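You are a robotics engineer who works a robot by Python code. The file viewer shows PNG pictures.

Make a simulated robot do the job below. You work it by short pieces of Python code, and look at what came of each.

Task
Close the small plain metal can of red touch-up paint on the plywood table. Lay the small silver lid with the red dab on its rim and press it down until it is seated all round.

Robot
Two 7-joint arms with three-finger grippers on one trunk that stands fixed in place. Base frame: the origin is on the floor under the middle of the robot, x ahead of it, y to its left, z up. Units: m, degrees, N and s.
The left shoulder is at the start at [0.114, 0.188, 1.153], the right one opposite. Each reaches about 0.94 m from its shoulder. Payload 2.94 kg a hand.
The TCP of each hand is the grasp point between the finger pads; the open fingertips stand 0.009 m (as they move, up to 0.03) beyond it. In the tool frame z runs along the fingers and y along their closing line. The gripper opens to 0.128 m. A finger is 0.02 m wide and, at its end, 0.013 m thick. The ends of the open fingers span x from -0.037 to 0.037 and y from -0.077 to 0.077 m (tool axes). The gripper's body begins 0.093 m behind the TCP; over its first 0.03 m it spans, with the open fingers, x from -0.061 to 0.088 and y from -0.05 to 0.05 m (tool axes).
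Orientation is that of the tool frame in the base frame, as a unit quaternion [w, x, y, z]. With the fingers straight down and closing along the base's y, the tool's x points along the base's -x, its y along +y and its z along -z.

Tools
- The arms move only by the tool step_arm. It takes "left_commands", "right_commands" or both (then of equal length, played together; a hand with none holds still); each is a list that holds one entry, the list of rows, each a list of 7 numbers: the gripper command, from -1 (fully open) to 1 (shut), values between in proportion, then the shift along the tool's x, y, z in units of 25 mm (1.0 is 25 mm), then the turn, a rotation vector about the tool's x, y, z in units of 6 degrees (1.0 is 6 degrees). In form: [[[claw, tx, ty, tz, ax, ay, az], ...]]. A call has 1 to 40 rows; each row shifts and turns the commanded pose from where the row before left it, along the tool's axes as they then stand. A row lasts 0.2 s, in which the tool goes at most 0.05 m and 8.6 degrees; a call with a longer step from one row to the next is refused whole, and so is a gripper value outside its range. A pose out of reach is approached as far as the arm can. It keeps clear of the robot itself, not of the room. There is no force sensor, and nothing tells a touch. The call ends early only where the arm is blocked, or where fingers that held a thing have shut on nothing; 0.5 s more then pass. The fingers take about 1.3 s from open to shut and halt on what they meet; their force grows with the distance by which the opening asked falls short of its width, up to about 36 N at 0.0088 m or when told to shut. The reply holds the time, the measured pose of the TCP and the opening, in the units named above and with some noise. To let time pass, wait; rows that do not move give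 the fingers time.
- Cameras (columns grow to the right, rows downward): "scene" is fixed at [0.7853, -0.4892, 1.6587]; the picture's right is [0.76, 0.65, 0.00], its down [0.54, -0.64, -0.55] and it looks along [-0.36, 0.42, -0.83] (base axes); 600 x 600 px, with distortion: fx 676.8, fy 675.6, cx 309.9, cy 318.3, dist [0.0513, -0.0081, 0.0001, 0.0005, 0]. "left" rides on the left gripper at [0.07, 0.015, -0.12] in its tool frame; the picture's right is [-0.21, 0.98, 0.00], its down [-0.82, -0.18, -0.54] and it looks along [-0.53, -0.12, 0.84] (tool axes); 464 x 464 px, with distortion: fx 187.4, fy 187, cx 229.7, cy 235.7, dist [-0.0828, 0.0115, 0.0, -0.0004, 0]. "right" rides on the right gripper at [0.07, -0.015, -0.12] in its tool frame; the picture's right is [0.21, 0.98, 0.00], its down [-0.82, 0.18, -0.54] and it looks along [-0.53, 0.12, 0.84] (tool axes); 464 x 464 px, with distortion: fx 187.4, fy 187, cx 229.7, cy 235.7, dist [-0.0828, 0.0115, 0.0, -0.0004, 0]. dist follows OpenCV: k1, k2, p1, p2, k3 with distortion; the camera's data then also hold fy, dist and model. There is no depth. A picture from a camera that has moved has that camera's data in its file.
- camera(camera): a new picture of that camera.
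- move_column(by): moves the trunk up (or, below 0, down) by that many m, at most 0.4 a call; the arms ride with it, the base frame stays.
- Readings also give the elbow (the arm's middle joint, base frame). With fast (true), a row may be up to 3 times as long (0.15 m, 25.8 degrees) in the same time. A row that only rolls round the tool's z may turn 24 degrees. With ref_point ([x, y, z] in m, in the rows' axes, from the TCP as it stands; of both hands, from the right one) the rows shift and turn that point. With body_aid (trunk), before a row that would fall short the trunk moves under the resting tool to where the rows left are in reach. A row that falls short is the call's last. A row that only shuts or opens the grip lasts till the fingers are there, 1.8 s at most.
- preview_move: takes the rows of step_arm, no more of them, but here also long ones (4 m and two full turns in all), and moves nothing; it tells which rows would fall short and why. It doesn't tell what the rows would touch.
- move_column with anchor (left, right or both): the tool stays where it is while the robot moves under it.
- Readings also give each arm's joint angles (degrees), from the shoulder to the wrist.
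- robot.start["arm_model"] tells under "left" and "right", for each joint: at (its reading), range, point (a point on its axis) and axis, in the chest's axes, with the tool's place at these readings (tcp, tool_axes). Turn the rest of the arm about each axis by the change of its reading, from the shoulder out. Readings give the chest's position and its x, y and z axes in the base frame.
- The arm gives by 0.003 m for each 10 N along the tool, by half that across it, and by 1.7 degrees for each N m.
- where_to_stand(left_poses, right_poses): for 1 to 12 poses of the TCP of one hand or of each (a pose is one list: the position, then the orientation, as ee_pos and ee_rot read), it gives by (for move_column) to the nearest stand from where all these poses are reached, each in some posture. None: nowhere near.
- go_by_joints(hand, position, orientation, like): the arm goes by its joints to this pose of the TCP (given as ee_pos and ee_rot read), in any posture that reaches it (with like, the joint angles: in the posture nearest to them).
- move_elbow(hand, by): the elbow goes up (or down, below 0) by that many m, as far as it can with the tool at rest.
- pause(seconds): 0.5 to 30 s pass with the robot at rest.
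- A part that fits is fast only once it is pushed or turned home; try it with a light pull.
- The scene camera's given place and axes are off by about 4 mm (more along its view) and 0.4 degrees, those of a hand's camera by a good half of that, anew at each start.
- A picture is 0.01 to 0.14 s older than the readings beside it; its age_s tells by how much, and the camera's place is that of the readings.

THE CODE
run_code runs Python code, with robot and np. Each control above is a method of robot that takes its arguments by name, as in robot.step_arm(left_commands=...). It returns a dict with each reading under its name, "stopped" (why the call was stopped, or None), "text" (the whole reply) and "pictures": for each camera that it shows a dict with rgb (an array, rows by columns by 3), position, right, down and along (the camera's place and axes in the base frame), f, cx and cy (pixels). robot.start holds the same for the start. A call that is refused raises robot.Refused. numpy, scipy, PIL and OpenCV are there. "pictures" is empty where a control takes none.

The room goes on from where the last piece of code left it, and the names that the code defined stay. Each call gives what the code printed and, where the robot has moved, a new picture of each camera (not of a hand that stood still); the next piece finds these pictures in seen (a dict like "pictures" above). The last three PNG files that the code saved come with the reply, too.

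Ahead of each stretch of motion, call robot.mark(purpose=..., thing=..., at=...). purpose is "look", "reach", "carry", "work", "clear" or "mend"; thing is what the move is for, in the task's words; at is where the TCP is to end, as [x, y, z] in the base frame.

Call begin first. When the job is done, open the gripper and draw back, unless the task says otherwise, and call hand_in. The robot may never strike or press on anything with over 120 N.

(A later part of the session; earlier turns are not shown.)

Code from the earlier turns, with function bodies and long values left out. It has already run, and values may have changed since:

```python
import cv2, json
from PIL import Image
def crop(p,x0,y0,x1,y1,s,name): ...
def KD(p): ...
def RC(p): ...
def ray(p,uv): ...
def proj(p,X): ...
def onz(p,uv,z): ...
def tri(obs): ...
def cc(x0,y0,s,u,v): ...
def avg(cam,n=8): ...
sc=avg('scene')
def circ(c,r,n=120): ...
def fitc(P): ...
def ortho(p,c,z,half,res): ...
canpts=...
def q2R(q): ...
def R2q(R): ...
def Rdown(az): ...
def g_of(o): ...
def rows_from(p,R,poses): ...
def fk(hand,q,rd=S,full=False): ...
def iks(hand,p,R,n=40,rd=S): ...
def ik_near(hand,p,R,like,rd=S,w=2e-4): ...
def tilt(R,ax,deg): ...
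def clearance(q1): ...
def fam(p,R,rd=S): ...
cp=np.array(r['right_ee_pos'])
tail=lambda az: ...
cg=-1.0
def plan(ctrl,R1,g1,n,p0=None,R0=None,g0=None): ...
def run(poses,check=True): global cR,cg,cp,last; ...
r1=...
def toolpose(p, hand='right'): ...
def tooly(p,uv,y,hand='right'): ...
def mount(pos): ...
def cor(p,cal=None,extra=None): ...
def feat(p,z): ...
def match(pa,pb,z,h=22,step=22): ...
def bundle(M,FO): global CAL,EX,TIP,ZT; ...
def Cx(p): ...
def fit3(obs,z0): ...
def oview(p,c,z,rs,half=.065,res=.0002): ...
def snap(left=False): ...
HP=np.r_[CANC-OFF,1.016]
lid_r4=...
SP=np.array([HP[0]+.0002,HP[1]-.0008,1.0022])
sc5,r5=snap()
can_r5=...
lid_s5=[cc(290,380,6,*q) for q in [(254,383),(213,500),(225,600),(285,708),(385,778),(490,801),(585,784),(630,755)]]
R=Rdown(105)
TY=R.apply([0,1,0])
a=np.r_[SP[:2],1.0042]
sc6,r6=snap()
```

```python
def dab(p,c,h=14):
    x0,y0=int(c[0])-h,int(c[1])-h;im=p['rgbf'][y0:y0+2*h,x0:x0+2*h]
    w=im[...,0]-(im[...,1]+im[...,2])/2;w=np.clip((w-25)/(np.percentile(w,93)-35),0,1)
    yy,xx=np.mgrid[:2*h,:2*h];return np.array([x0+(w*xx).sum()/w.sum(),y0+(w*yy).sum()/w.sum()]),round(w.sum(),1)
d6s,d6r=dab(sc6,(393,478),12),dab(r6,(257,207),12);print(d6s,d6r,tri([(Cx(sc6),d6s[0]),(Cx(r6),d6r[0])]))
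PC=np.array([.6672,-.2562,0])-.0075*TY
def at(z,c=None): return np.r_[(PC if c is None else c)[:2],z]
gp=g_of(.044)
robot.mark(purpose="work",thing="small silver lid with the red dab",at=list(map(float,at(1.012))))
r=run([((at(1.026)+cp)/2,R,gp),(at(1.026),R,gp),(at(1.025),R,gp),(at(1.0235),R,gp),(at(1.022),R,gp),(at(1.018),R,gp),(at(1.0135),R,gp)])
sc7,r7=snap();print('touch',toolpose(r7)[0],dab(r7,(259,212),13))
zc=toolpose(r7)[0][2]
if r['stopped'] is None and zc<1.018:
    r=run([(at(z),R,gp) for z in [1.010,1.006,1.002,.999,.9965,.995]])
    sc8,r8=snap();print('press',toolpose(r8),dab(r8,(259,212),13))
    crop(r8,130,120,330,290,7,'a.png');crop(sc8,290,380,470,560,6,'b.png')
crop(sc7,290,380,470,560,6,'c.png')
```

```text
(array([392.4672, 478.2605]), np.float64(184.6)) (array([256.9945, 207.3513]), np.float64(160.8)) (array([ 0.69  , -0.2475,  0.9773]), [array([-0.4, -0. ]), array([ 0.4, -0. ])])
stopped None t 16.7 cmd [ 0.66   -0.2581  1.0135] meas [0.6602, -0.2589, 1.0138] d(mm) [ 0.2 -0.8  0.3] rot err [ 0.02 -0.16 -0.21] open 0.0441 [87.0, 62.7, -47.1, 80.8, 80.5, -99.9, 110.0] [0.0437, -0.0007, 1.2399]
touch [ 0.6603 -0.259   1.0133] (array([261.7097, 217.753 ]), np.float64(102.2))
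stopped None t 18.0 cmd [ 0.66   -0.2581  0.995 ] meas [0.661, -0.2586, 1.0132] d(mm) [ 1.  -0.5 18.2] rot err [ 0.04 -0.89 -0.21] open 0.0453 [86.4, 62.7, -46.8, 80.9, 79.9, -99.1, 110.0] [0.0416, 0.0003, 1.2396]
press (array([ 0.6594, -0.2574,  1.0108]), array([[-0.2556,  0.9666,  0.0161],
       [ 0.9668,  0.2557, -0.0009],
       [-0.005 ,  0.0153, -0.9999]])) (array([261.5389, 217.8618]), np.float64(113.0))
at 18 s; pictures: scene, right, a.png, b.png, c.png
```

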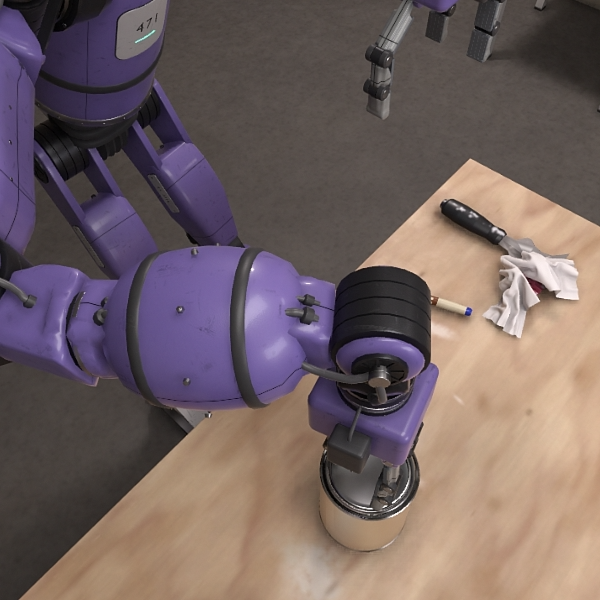

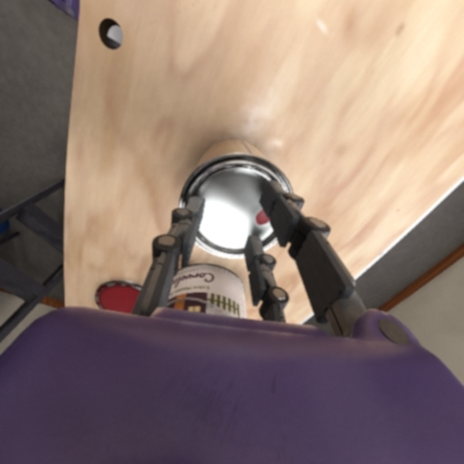

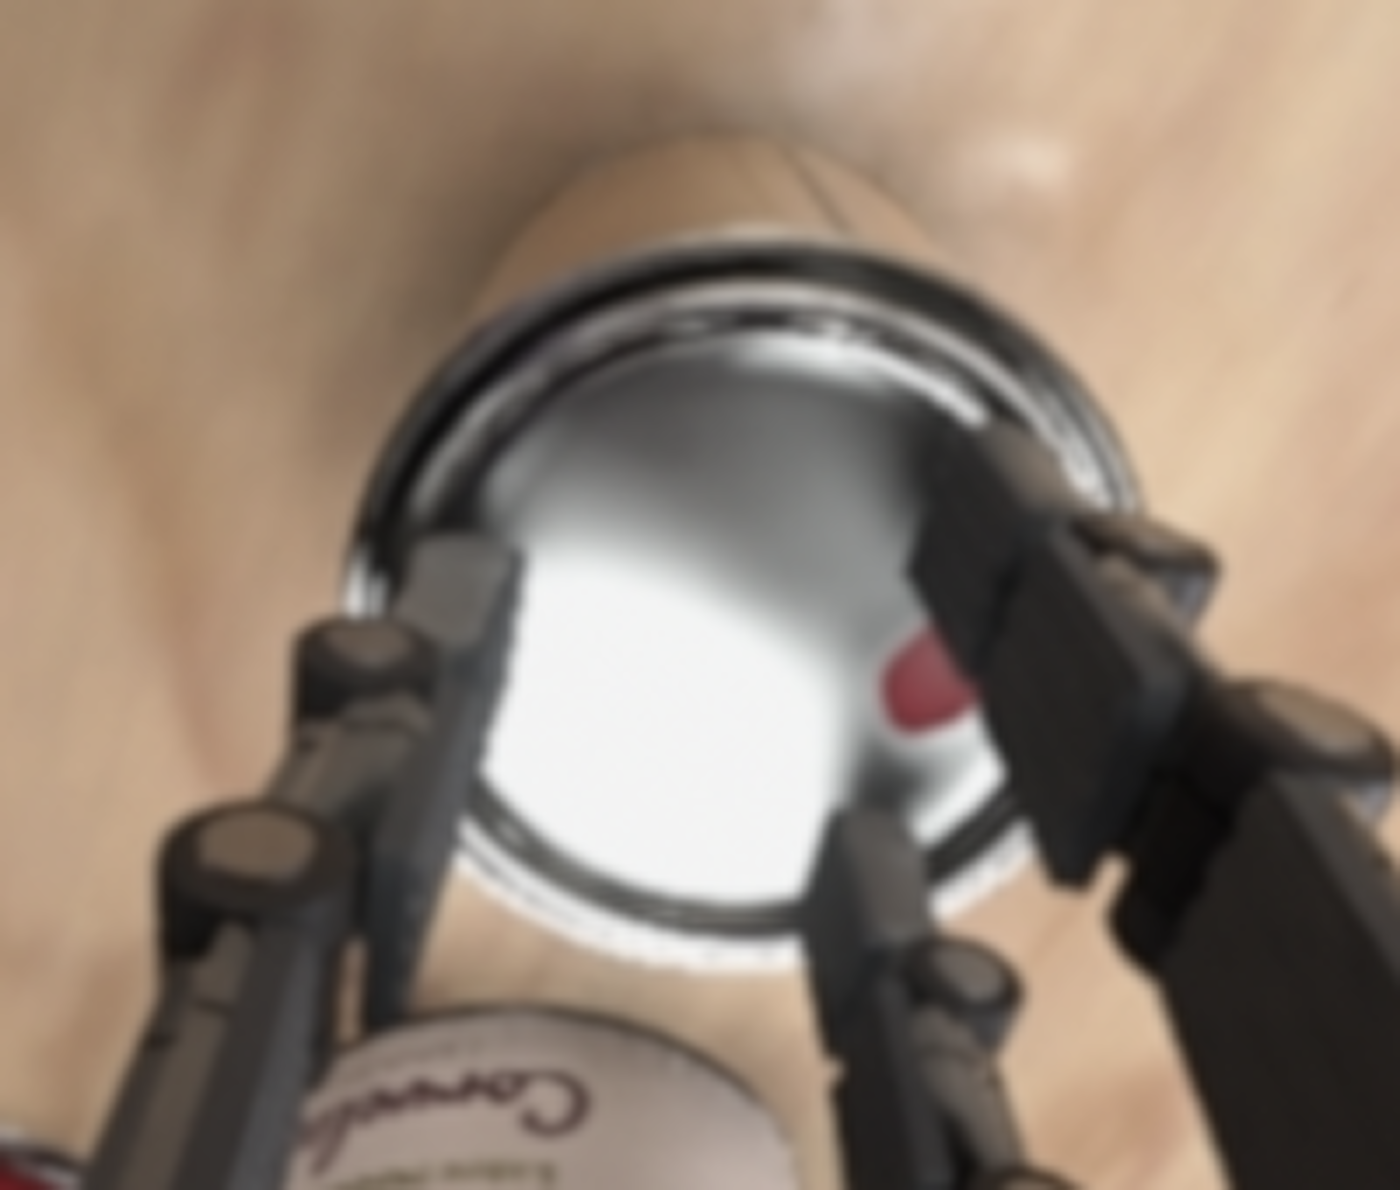

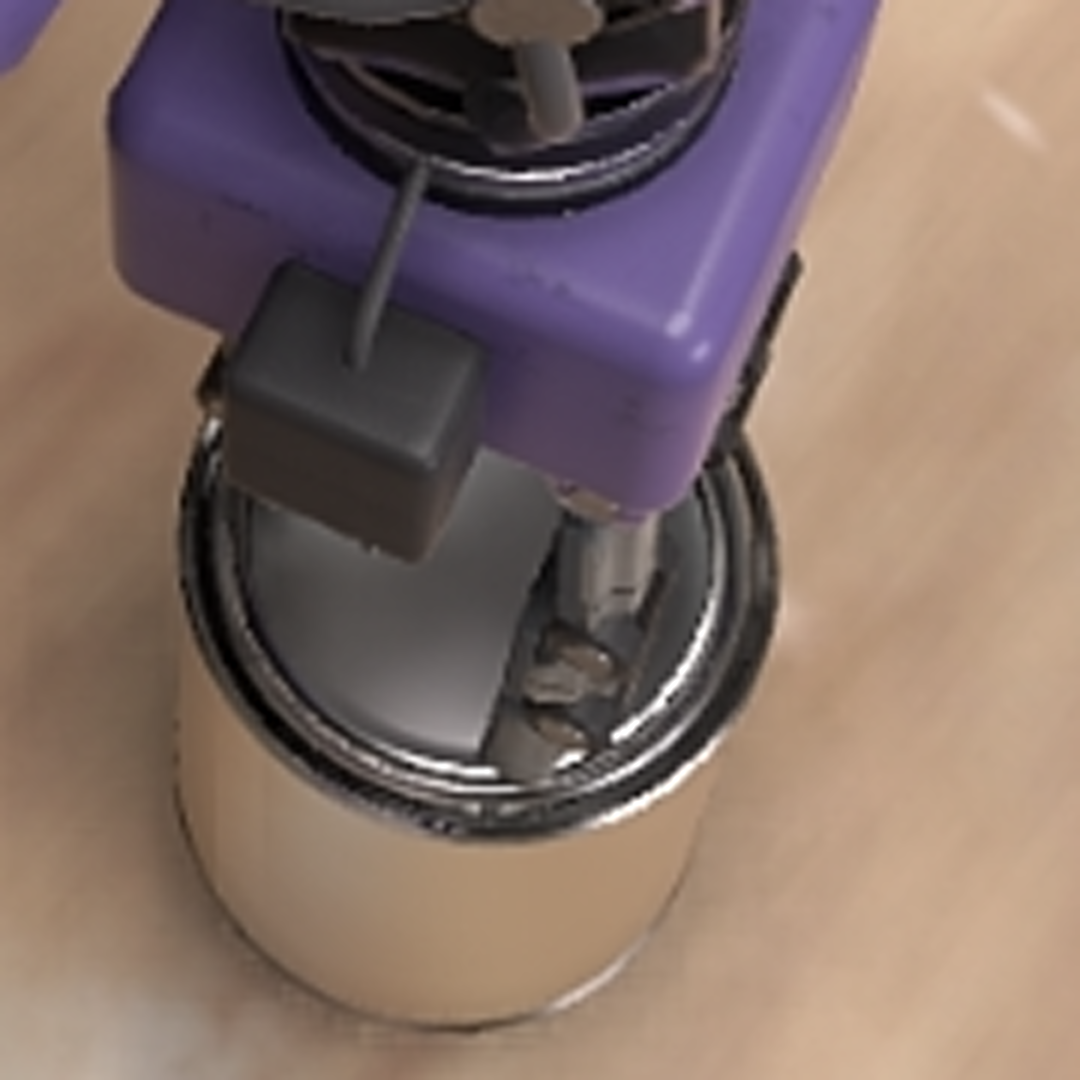

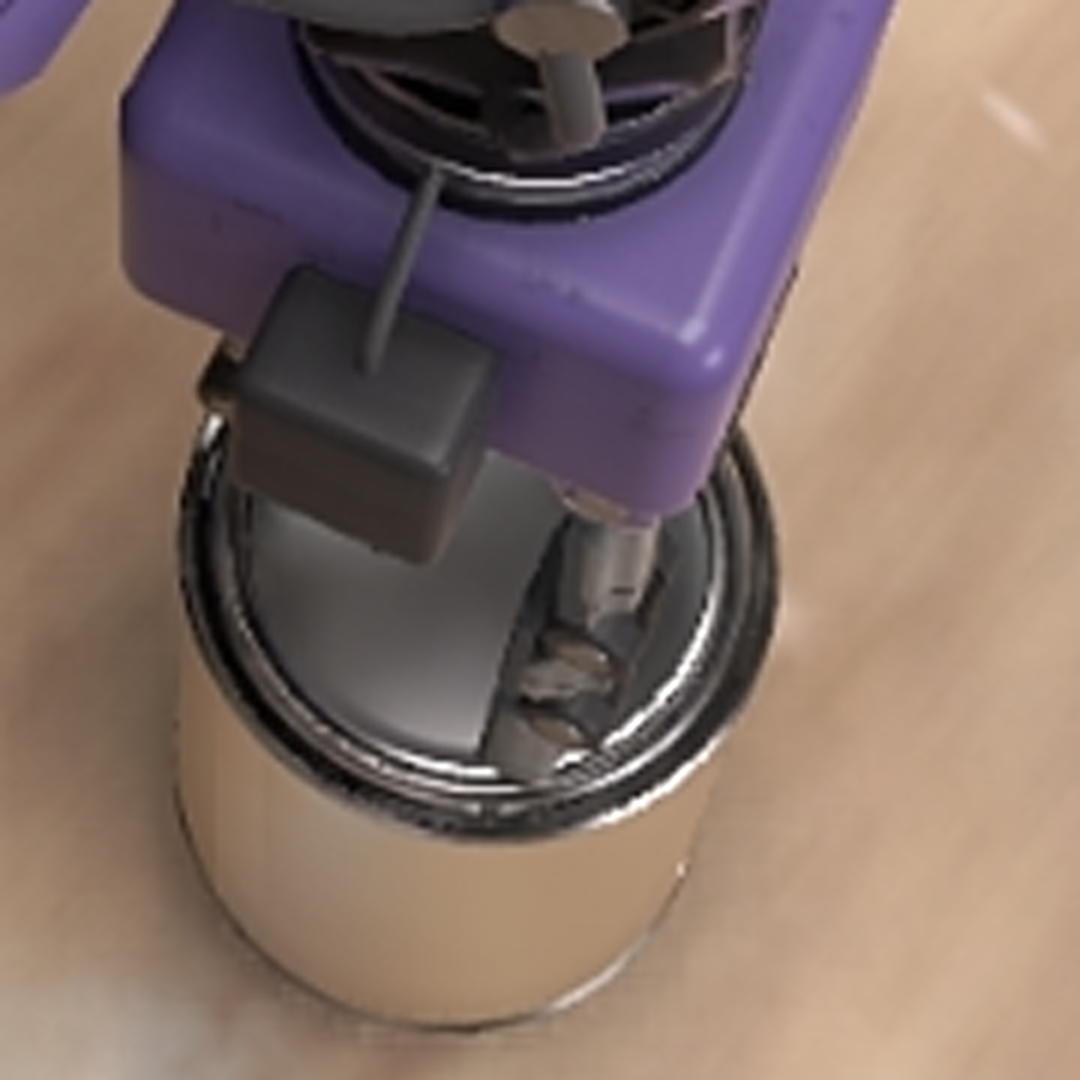

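```python
def polar(p,c,z,r0=.030,r1=.058,res=.0001,na=720):
    rr=np.arange(r0,r1,res);a=np.radians(np.arange(na)*360/na)
    X=np.stack([c[0]+rr[:,None]*np.cos(a),c[1]+rr[:,None]*np.sin(a),np.full((len(rr),na),z)],-1)
    uv=proj(Cx(p),X.reshape(-1,3)).reshape(len(rr),na,2).astype(np.float32)
    im=np.clip(cv2.remap(p['rgbf'].astype(np.float32),uv[...,0],uv[...,1],cv2.INTER_CUBIC),0,255).astype(np.uint8)
    for k in range(0,len(rr),50): im[k,::12]=(0,255,0)
    return im
cc0=(.6669,-.2563)
Image.fromarray(np.vstack([polar(p,cc0,.9795,na=1440) for p in (sc,sc6,sc7,sc8)]+[polar(sc,(.6989,-.1104),.865,na=1440)])).save('a.png')
d=np.hstack([np.clip(128+3*(b['rgbf']-a['rgbf'])[430:560,310:430],0,255) for a,b in [(sc6,sc7),(sc7,sc8)]]).astype(np.uint8)
crop(d,0,0,240,130,6,'b.png')
crop(r1,125,255,225,320,14,'c.png')
print(np.diff(proj(Cx(sc),[[.667,-.3,.98],[.667,-.3,.979]]),axis=0))
```

```text
[[-0.0372  0.324 ]]
at 18 s; pictures: a.png, b.png, c.png
```

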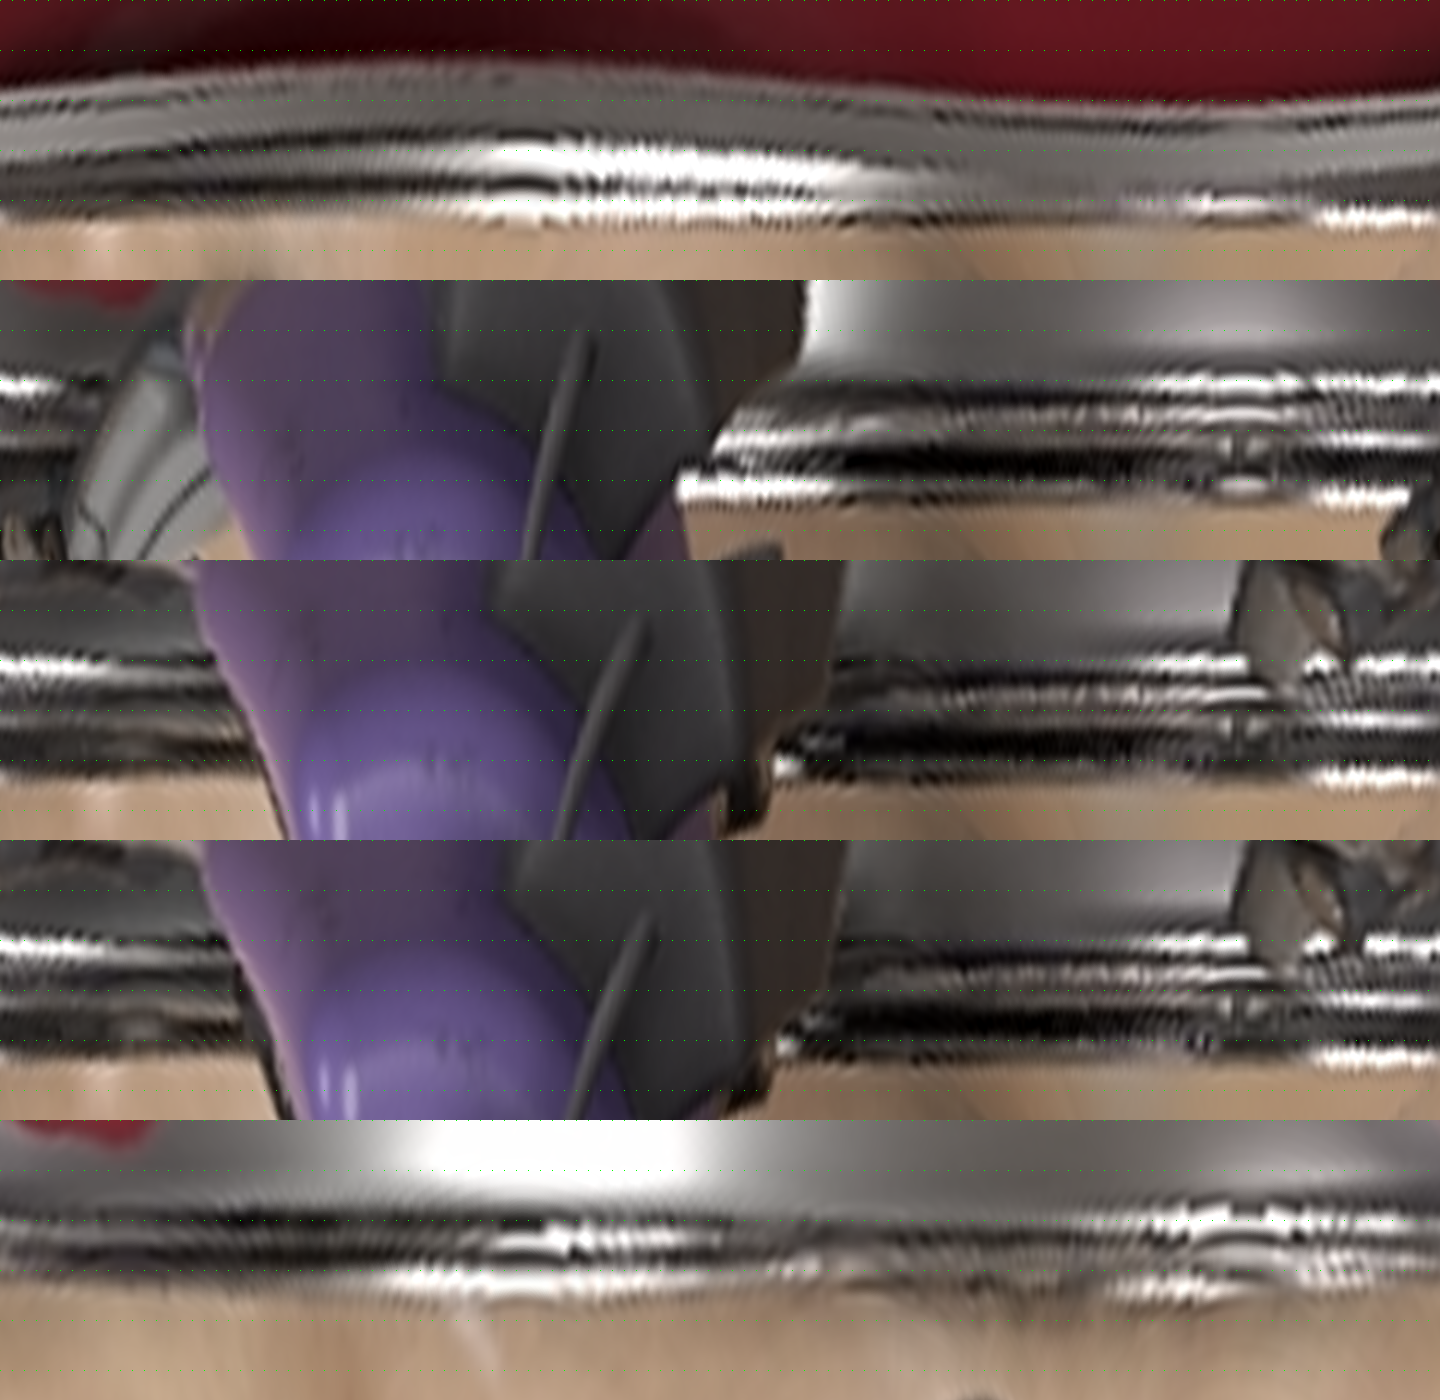

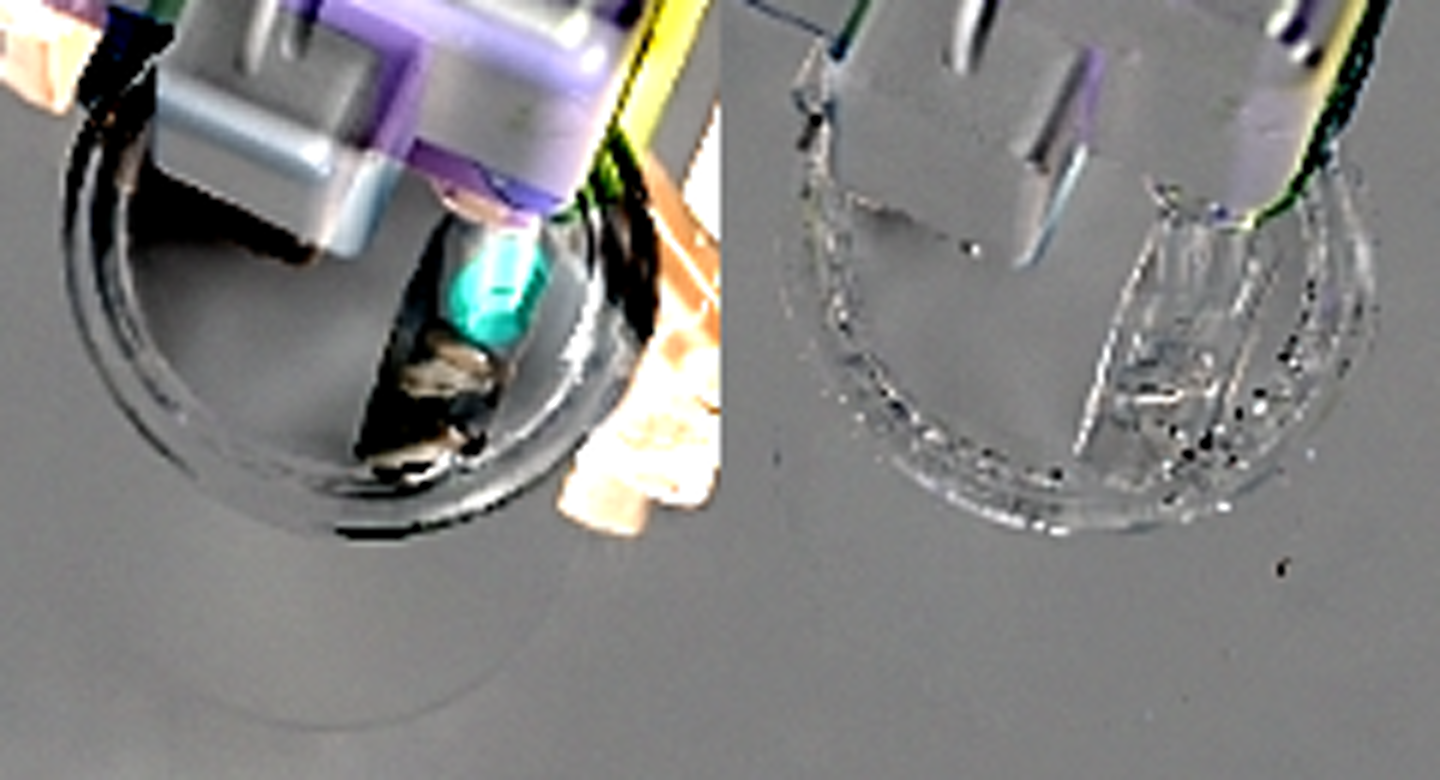

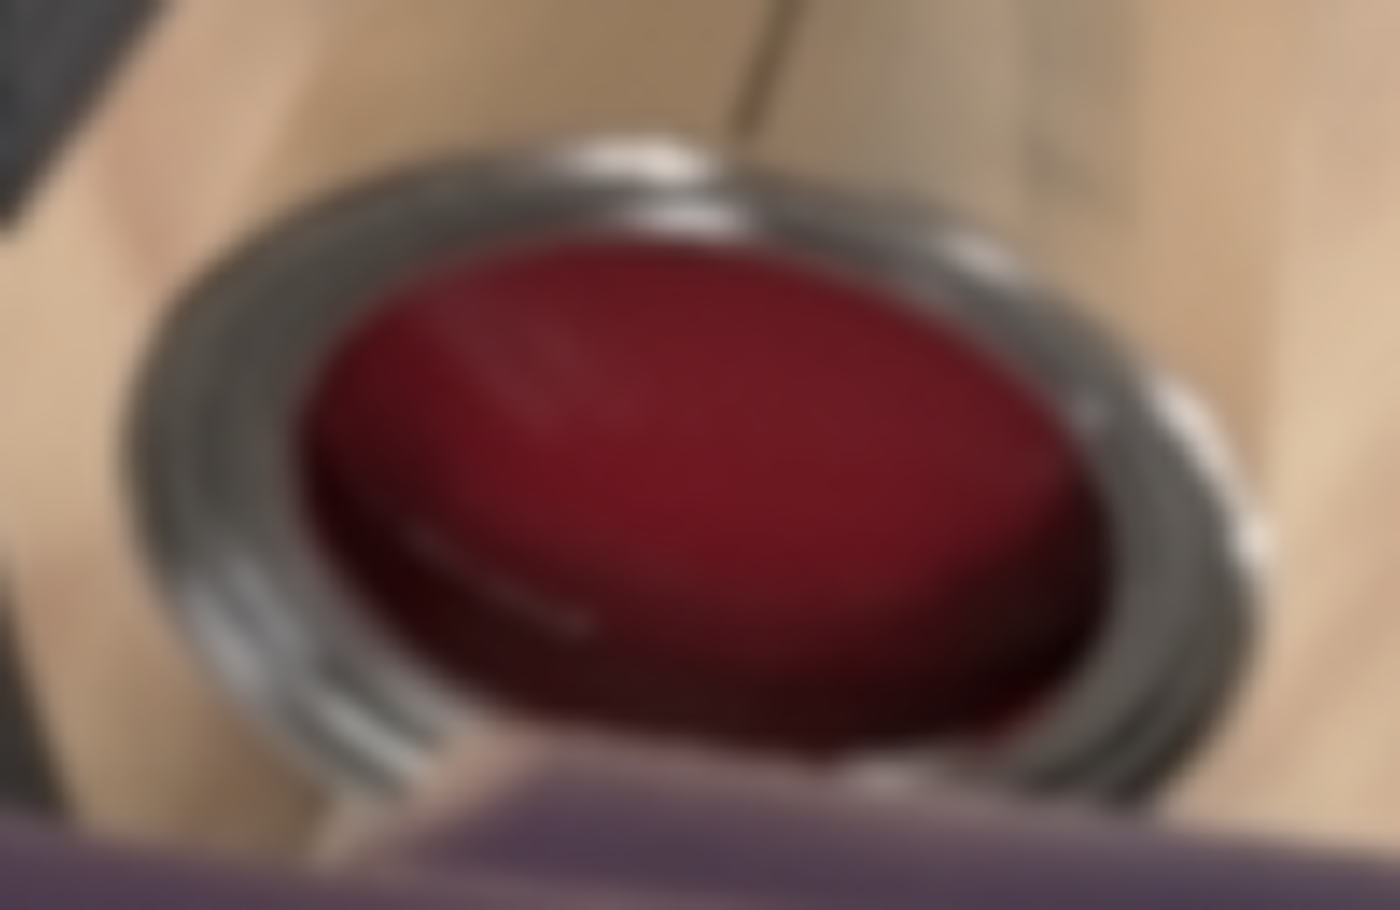

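```python
robot.mark(purpose="work",thing="small silver lid with the red dab",at=list(map(float,at(1.011))))
r=run([(at(z),R,gp) for z in [.9925,.990,.9885,.9875]])
print(r['text'])
sc9,r9=snap();print('press',toolpose(r9),dab(r9,(259,212),13))
crop(r9,130,120,330,290,7,'a.png');crop(sc9,290,380,470,560,6,'b.png')
def diffs(prs,name):
    d=np.hstack([np.clip(128+3*(b['rgbf']-a['rgbf'])[415:560,310:430],0,255) for a,b in prs]).astype(np.uint8)
    crop(d,0,0,120*len(prs),145,6,name)
diffs([(sc7,sc9),(sc8,sc9)],'c.png')
```

```text
stopped None t 19.0 cmd [ 0.66   -0.2581  0.9875] meas [0.6613, -0.2583, 1.0127] d(mm) [ 1.3 -0.2 25.2] rot err [ 0.08 -1.22 -0.21] open 0.046 [86.3, 62.6, -46.7, 80.8, 79.6, -98.9, 109.9] [0.0405, 0.0027, 1.2397]
t: 19.0
left_ee_pos: [0.4837, 0.0395, 1.2125]
left_ee_rot: [0.001, -0.001, 1.0, -0.001]
left_opening: 0.1279
left_joint angles: [121.8, 59.0, -62.0, 107.3, -69.1, 104.0, -99.9]
left_elbow: [0.4026, 0.3512, 1.3546]
right_ee_pos: [0.6613, -0.2583, 1.0127]
right_ee_rot: [0.008, 0.61, 0.792, 0.007]
right_opening: 0.046
right_joint angles: [86.3, 62.6, -46.7, 80.8, 79.6, -98.9, 109.9]
right_elbow: [0.3689, -0.425, 1.1976]
right joints allow a turn about the tool's z of: [60.0, -280.0]
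trunk travel left (down, up): [-0.447, 0.1]
chest position: [0.0405, 0.0027, 1.2397]
chest axes: [[0.9107, -0.0004, -0.4131], [0.0, 1.0, -0.0008], [0.4131, 0.0007, 0.9107]]
press (array([ 0.6596, -0.2583,  1.0112]), array([[-0.2555,  0.9666,  0.0216],
       [ 0.9668,  0.2556, -0.0003],
       [-0.0058,  0.0208, -0.9998]])) (array([261.4446, 217.8605]), np.float64(118.2))
at 19 s; pictures: scene, a.png, b.png, c.png
```

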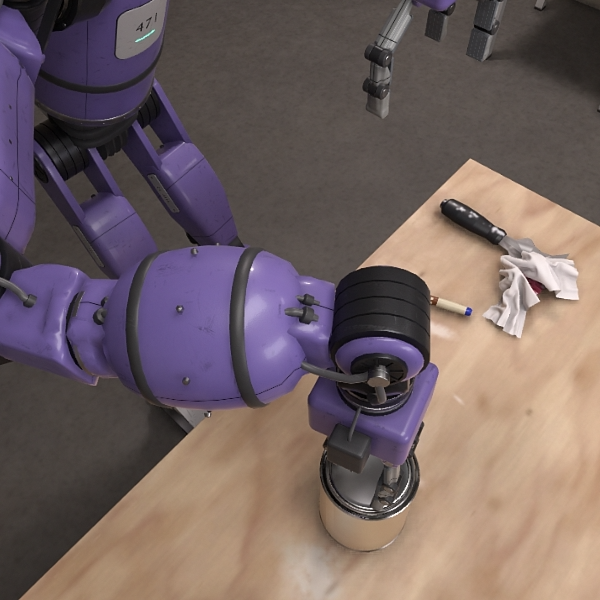

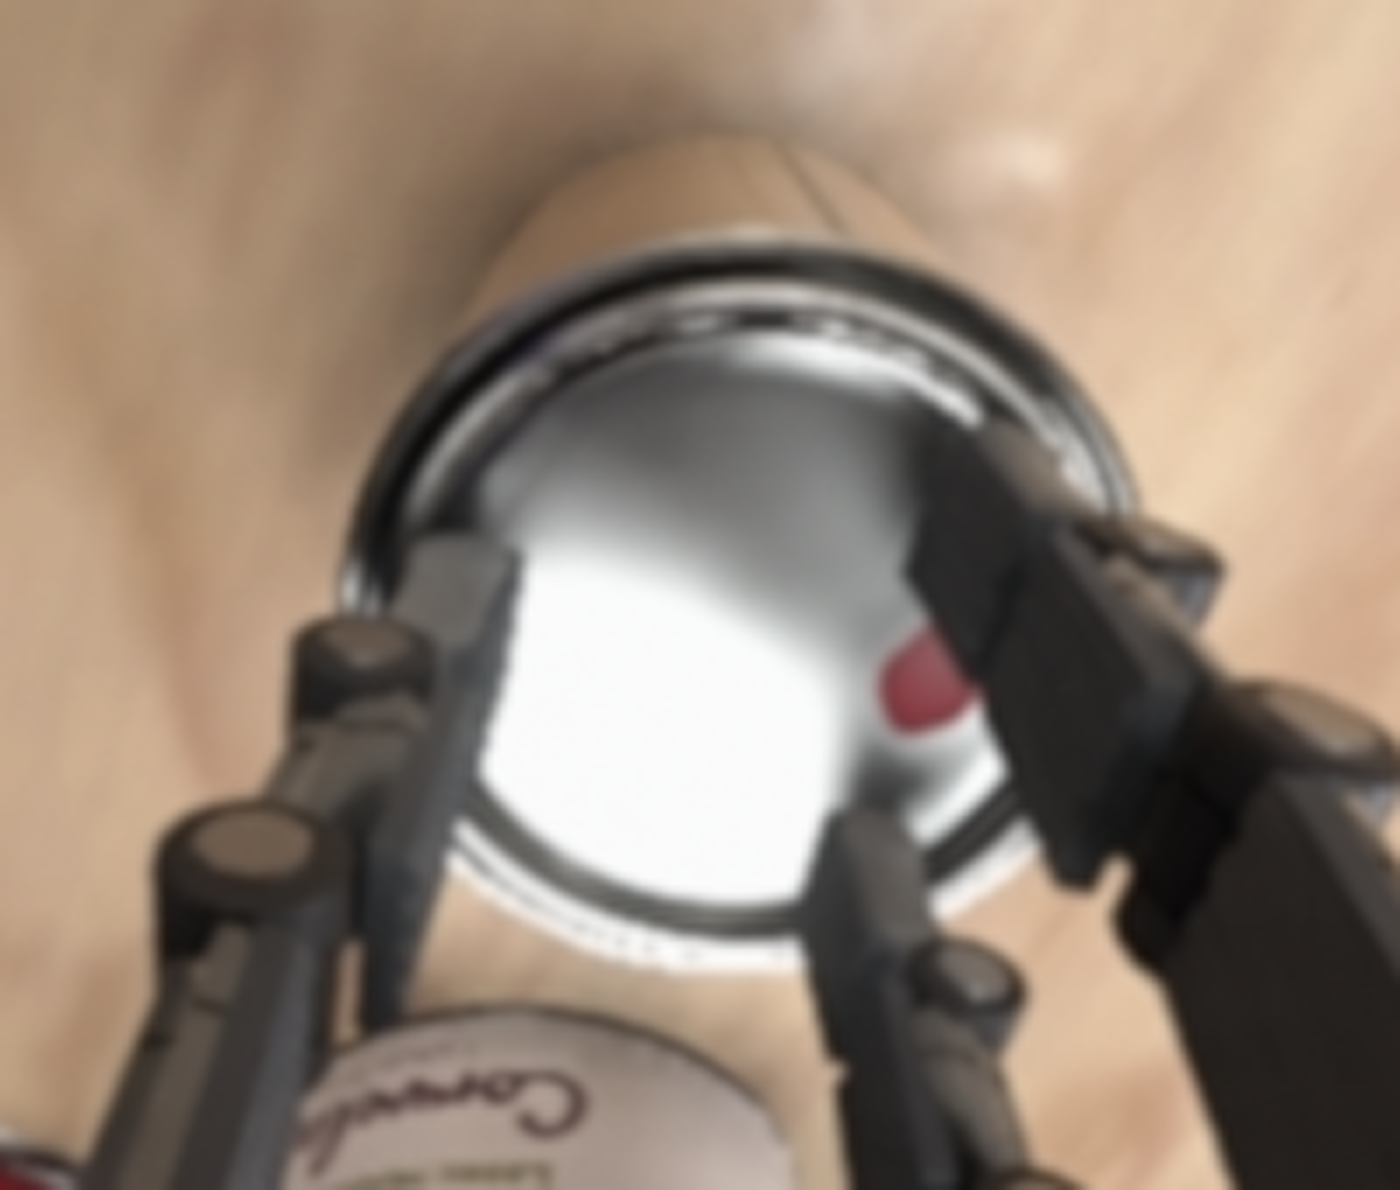

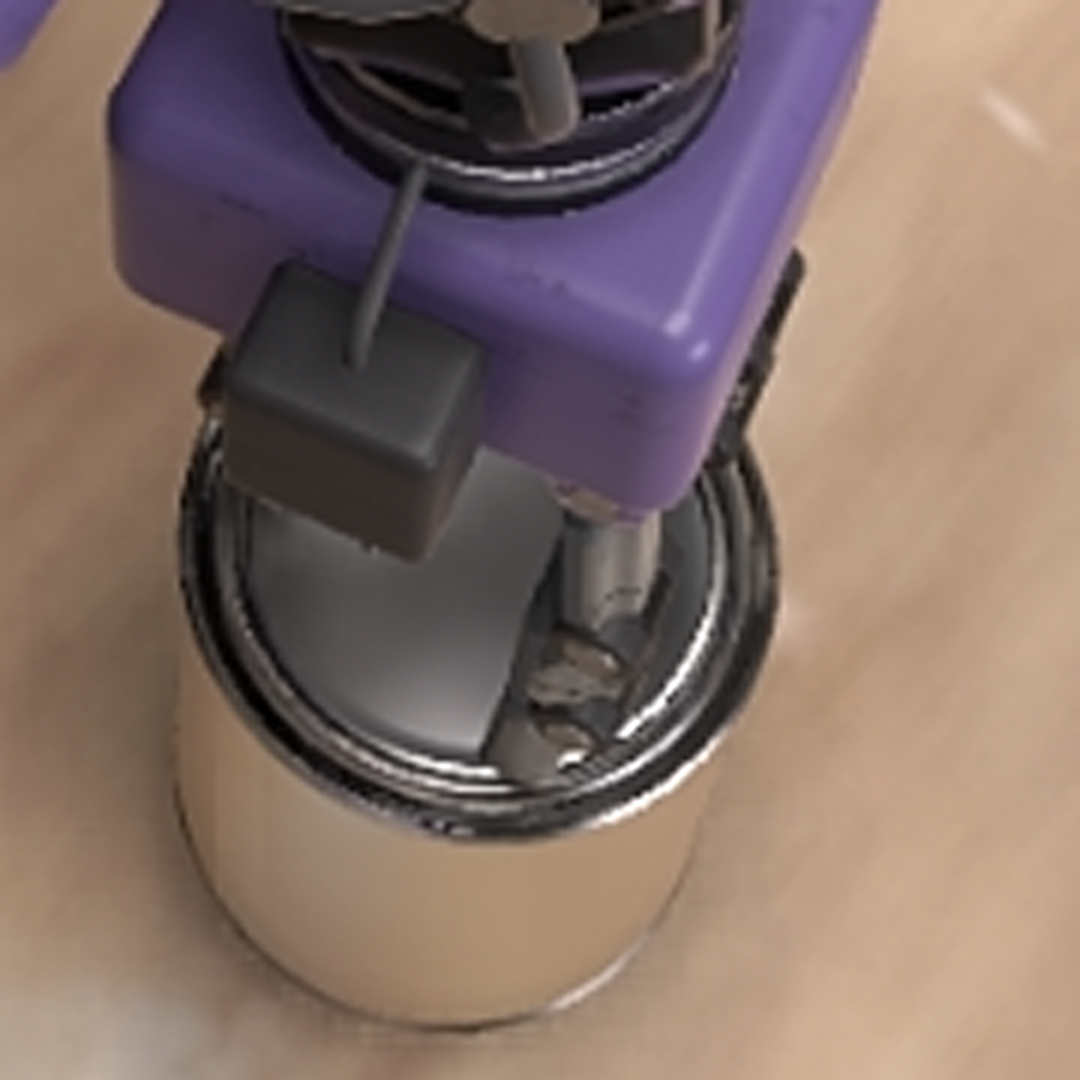

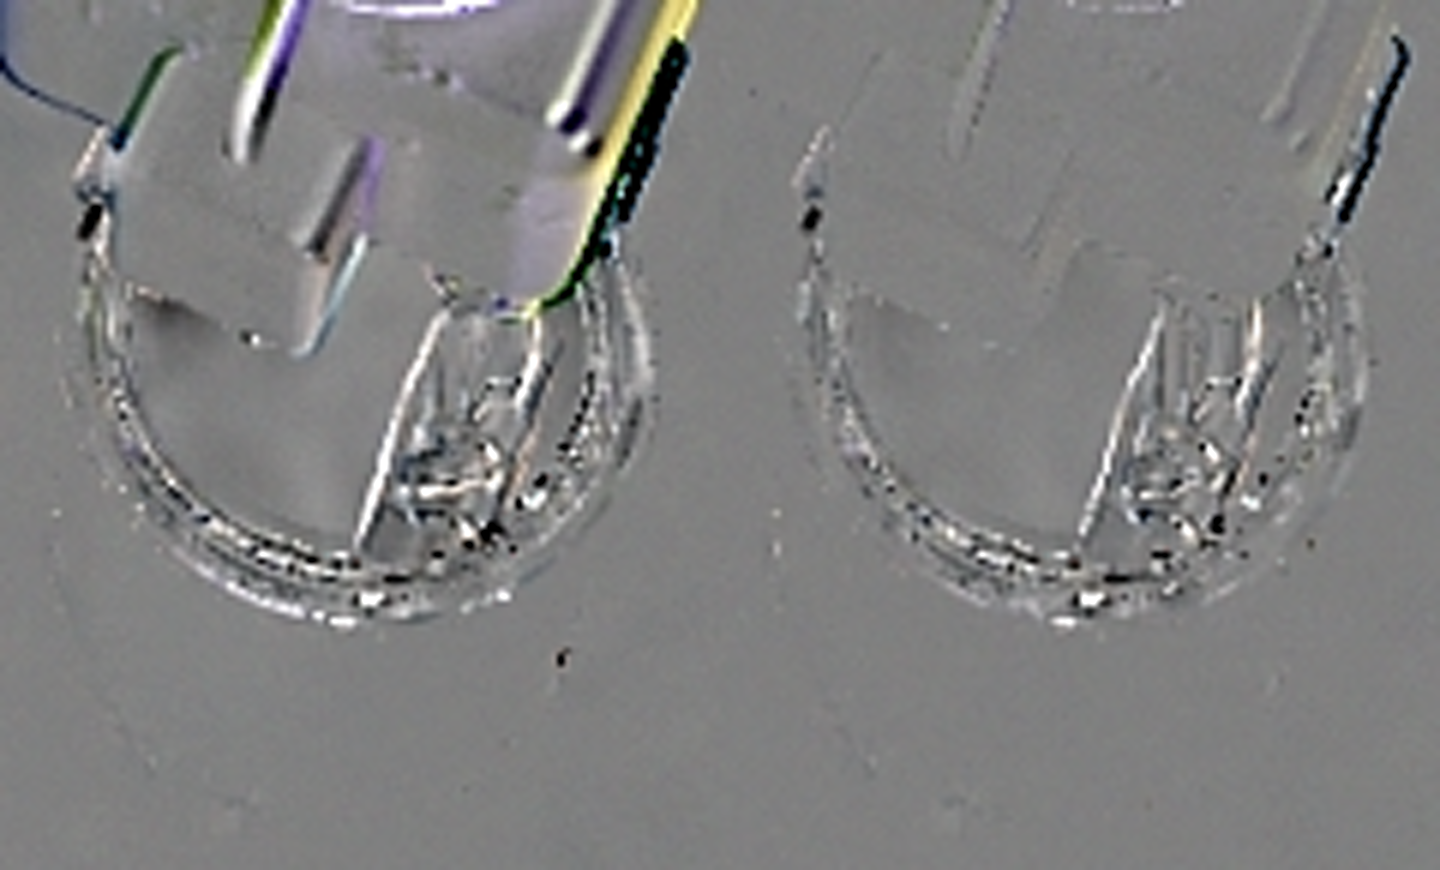

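```python
robot.mark(purpose="reach",thing="small silver lid with the red dab",at=[float(SP[0]),float(SP[1]),1.005])
g1=g_of(.100)
r=run([(at(.996),R,gp),(at(1.008),R,gp),(at(1.019),R,gp),((at(1.024)+at(1.024,SP))/2,R,g1),(at(1.026,SP),R,g1)])
sc10,r10=snap();print(toolpose(r10))
print(dab(sc6,(393,478),12),dab(sc10,(393,478),12),dab(r6,(257,207),12),dab(r10,(257,207),12))
crop(r10,130,120,330,290,7,'a.png');crop(sc10,290,380,470,560,6,'b.png')
diffs([(sc6,sc10)],'c.png')
```

```text
stopped None t 20.8 cmd [ 0.666 -0.257  1.026] meas [0.6667, -0.2581, 1.0277] d(mm) [ 0.7 -1.1  1.7] rot err [-0.07 -0.09 -0.05] open 0.1003 [89.4, 62.7, -48.0, 79.4, 81.3, -100.8, 109.4] [0.0445, 0.0003, 1.239]
(array([ 0.6654, -0.2577,  1.0262]), array([[-0.2591,  0.9658,  0.0042],
       [ 0.9658,  0.2592, -0.0025],
       [-0.0035,  0.0034, -1.    ]]))
(array([392.4672, 478.2605]), np.float64(184.6)) (array([392.3902, 478.4366]), np.float64(184.5)) (array([256.9945, 207.3513]), np.float64(160.8)) (array([256.9185, 207.2559]), np.float64(160.0))
at 21 s; pictures: scene, right, left, a.png, b.png, c.png
```

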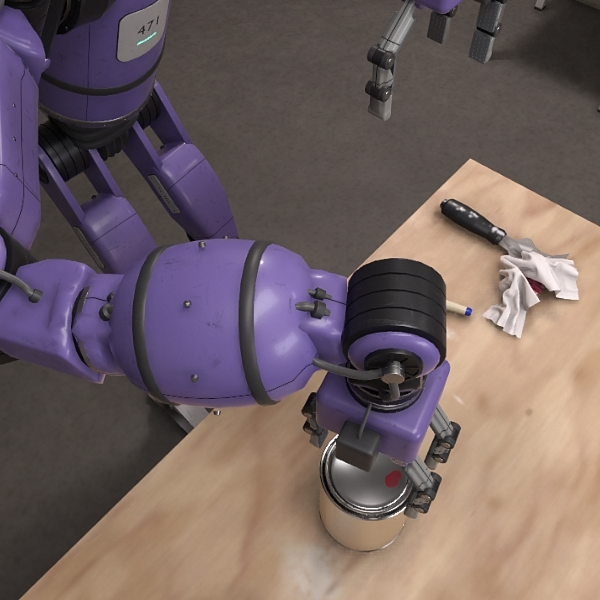

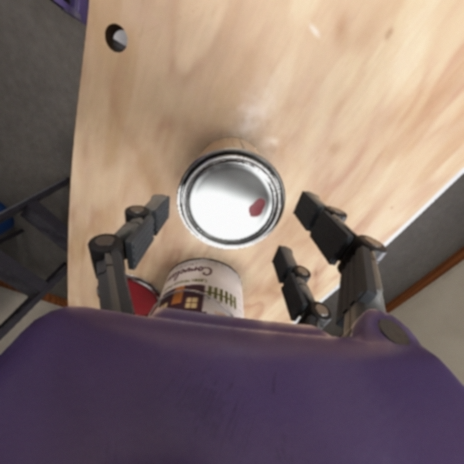

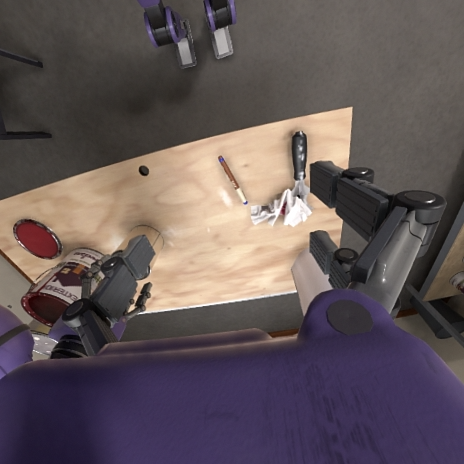

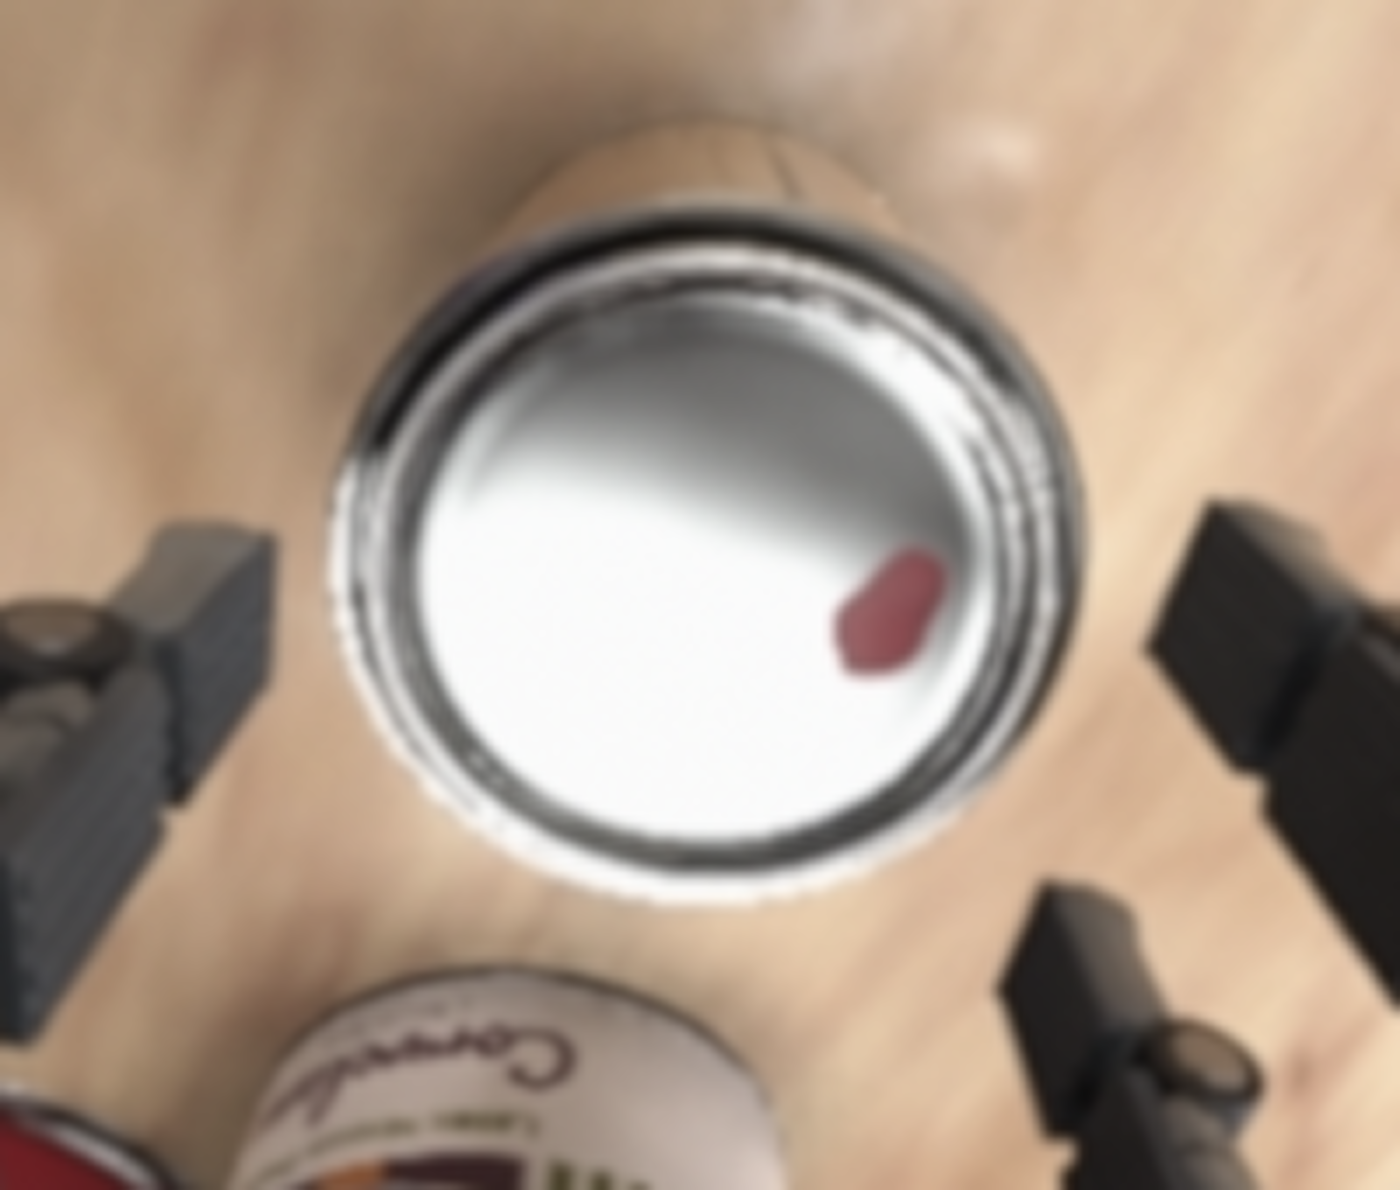

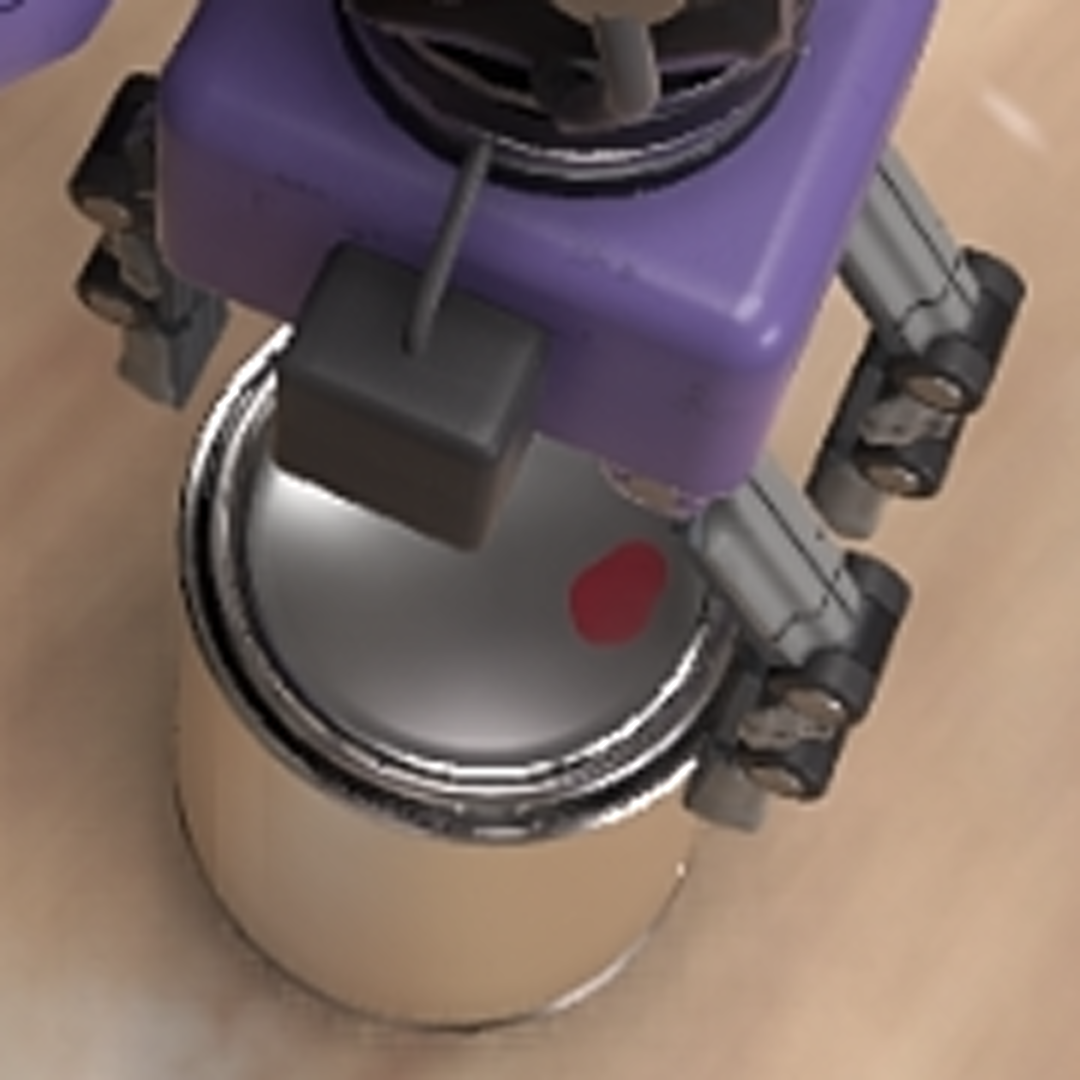

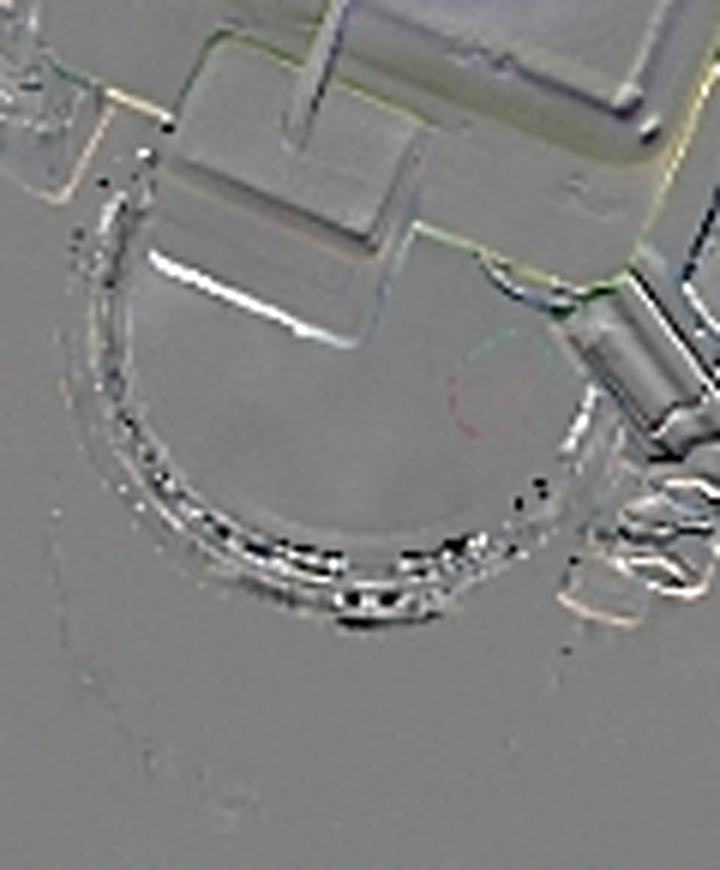

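```python
from scipy.ndimage import map_coordinates as mc
def prof(p,c,z,a0,a1,r0=.034,r1=.058,res=.00005,ch=1):
    rr=np.arange(r0,r1,res);a=np.radians(np.arange(a0,a1,.5))
    X=np.stack([c[0]+rr[:,None]*np.cos(a),c[1]+rr[:,None]*np.sin(a),np.full((len(rr),len(a)),z)],-1)
    uv=proj(Cx(p),X.reshape(-1,3))
    return rr,mc(p['rgbf'][...,ch],[uv[:,1],uv[:,0]],order=3).reshape(len(rr),-1).mean(1)
def sh(pa,pb,a0,a1,ra,rb):
    rr,A=prof(pa,cc0,.9795,a0,a1);_,B=prof(pb,cc0,.9795,a0,a1);m=(rr>ra)&(rr<rb)
    ds=np.arange(-.0015,.0015,.00001);s=[np.corrcoef(A[m],np.interp(rr[m]+d,rr,B))[0,1] for d in ds];return round(ds[np.argmax(s)]*1000,2)
for n,(a,b) in {'6-7':(sc6,sc7),'7-8':(sc7,sc8),'8-9':(sc8,sc9),'9-10':(sc9,sc10),'6-10':(sc6,sc10)}.items():
    print(n,'lid',[float(sh(a,b,x,x+20,.038,.0475)) for x in (220,240,260,280,335,355)],'can',[float(sh(a,b,x,x+20,.050,.055)) for x in (220,240,260,280,325)])
print(np.diff(proj(Cx(sc),[[.69,-.2475,.977],[.69,-.2475,.976]]),axis=0))
Image.fromarray(np.vstack([polar(p,cc0,.9795,na=1440) for p in (r6,r7,r8,r9,r10)])).save('a.png')
```

```text
6-7 lid [-0.09, 0.02, 0.01, 0.01, 0.07, 0.09] can [-0.11, -0.1, -0.08, 0.09, 0.08]
7-8 lid [-0.1, -0.06, -0.07, -0.04, 0.02, 0.1] can [-0.04, -0.02, 0.01, 0.47, -0.04]
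8-9 lid [-0.04, -0.16, -0.1, -0.1, 0.0, 0.02] can [-0.01, 0.0, -0.01, 0.12, -0.01]
9-10 lid [0.44, 0.32, 0.32, 0.31, -0.04, -0.2] can [0.16, 0.07, 0.03, -1.03, -0.03]
6-10 lid [0.17, 0.13, 0.16, 0.17, 0.05, -0.01] can [-0.05, -0.05, -0.04, -0.04, 0.0]
[[-0.0936  0.3427]]
at 21 s; pictures: a.png
```

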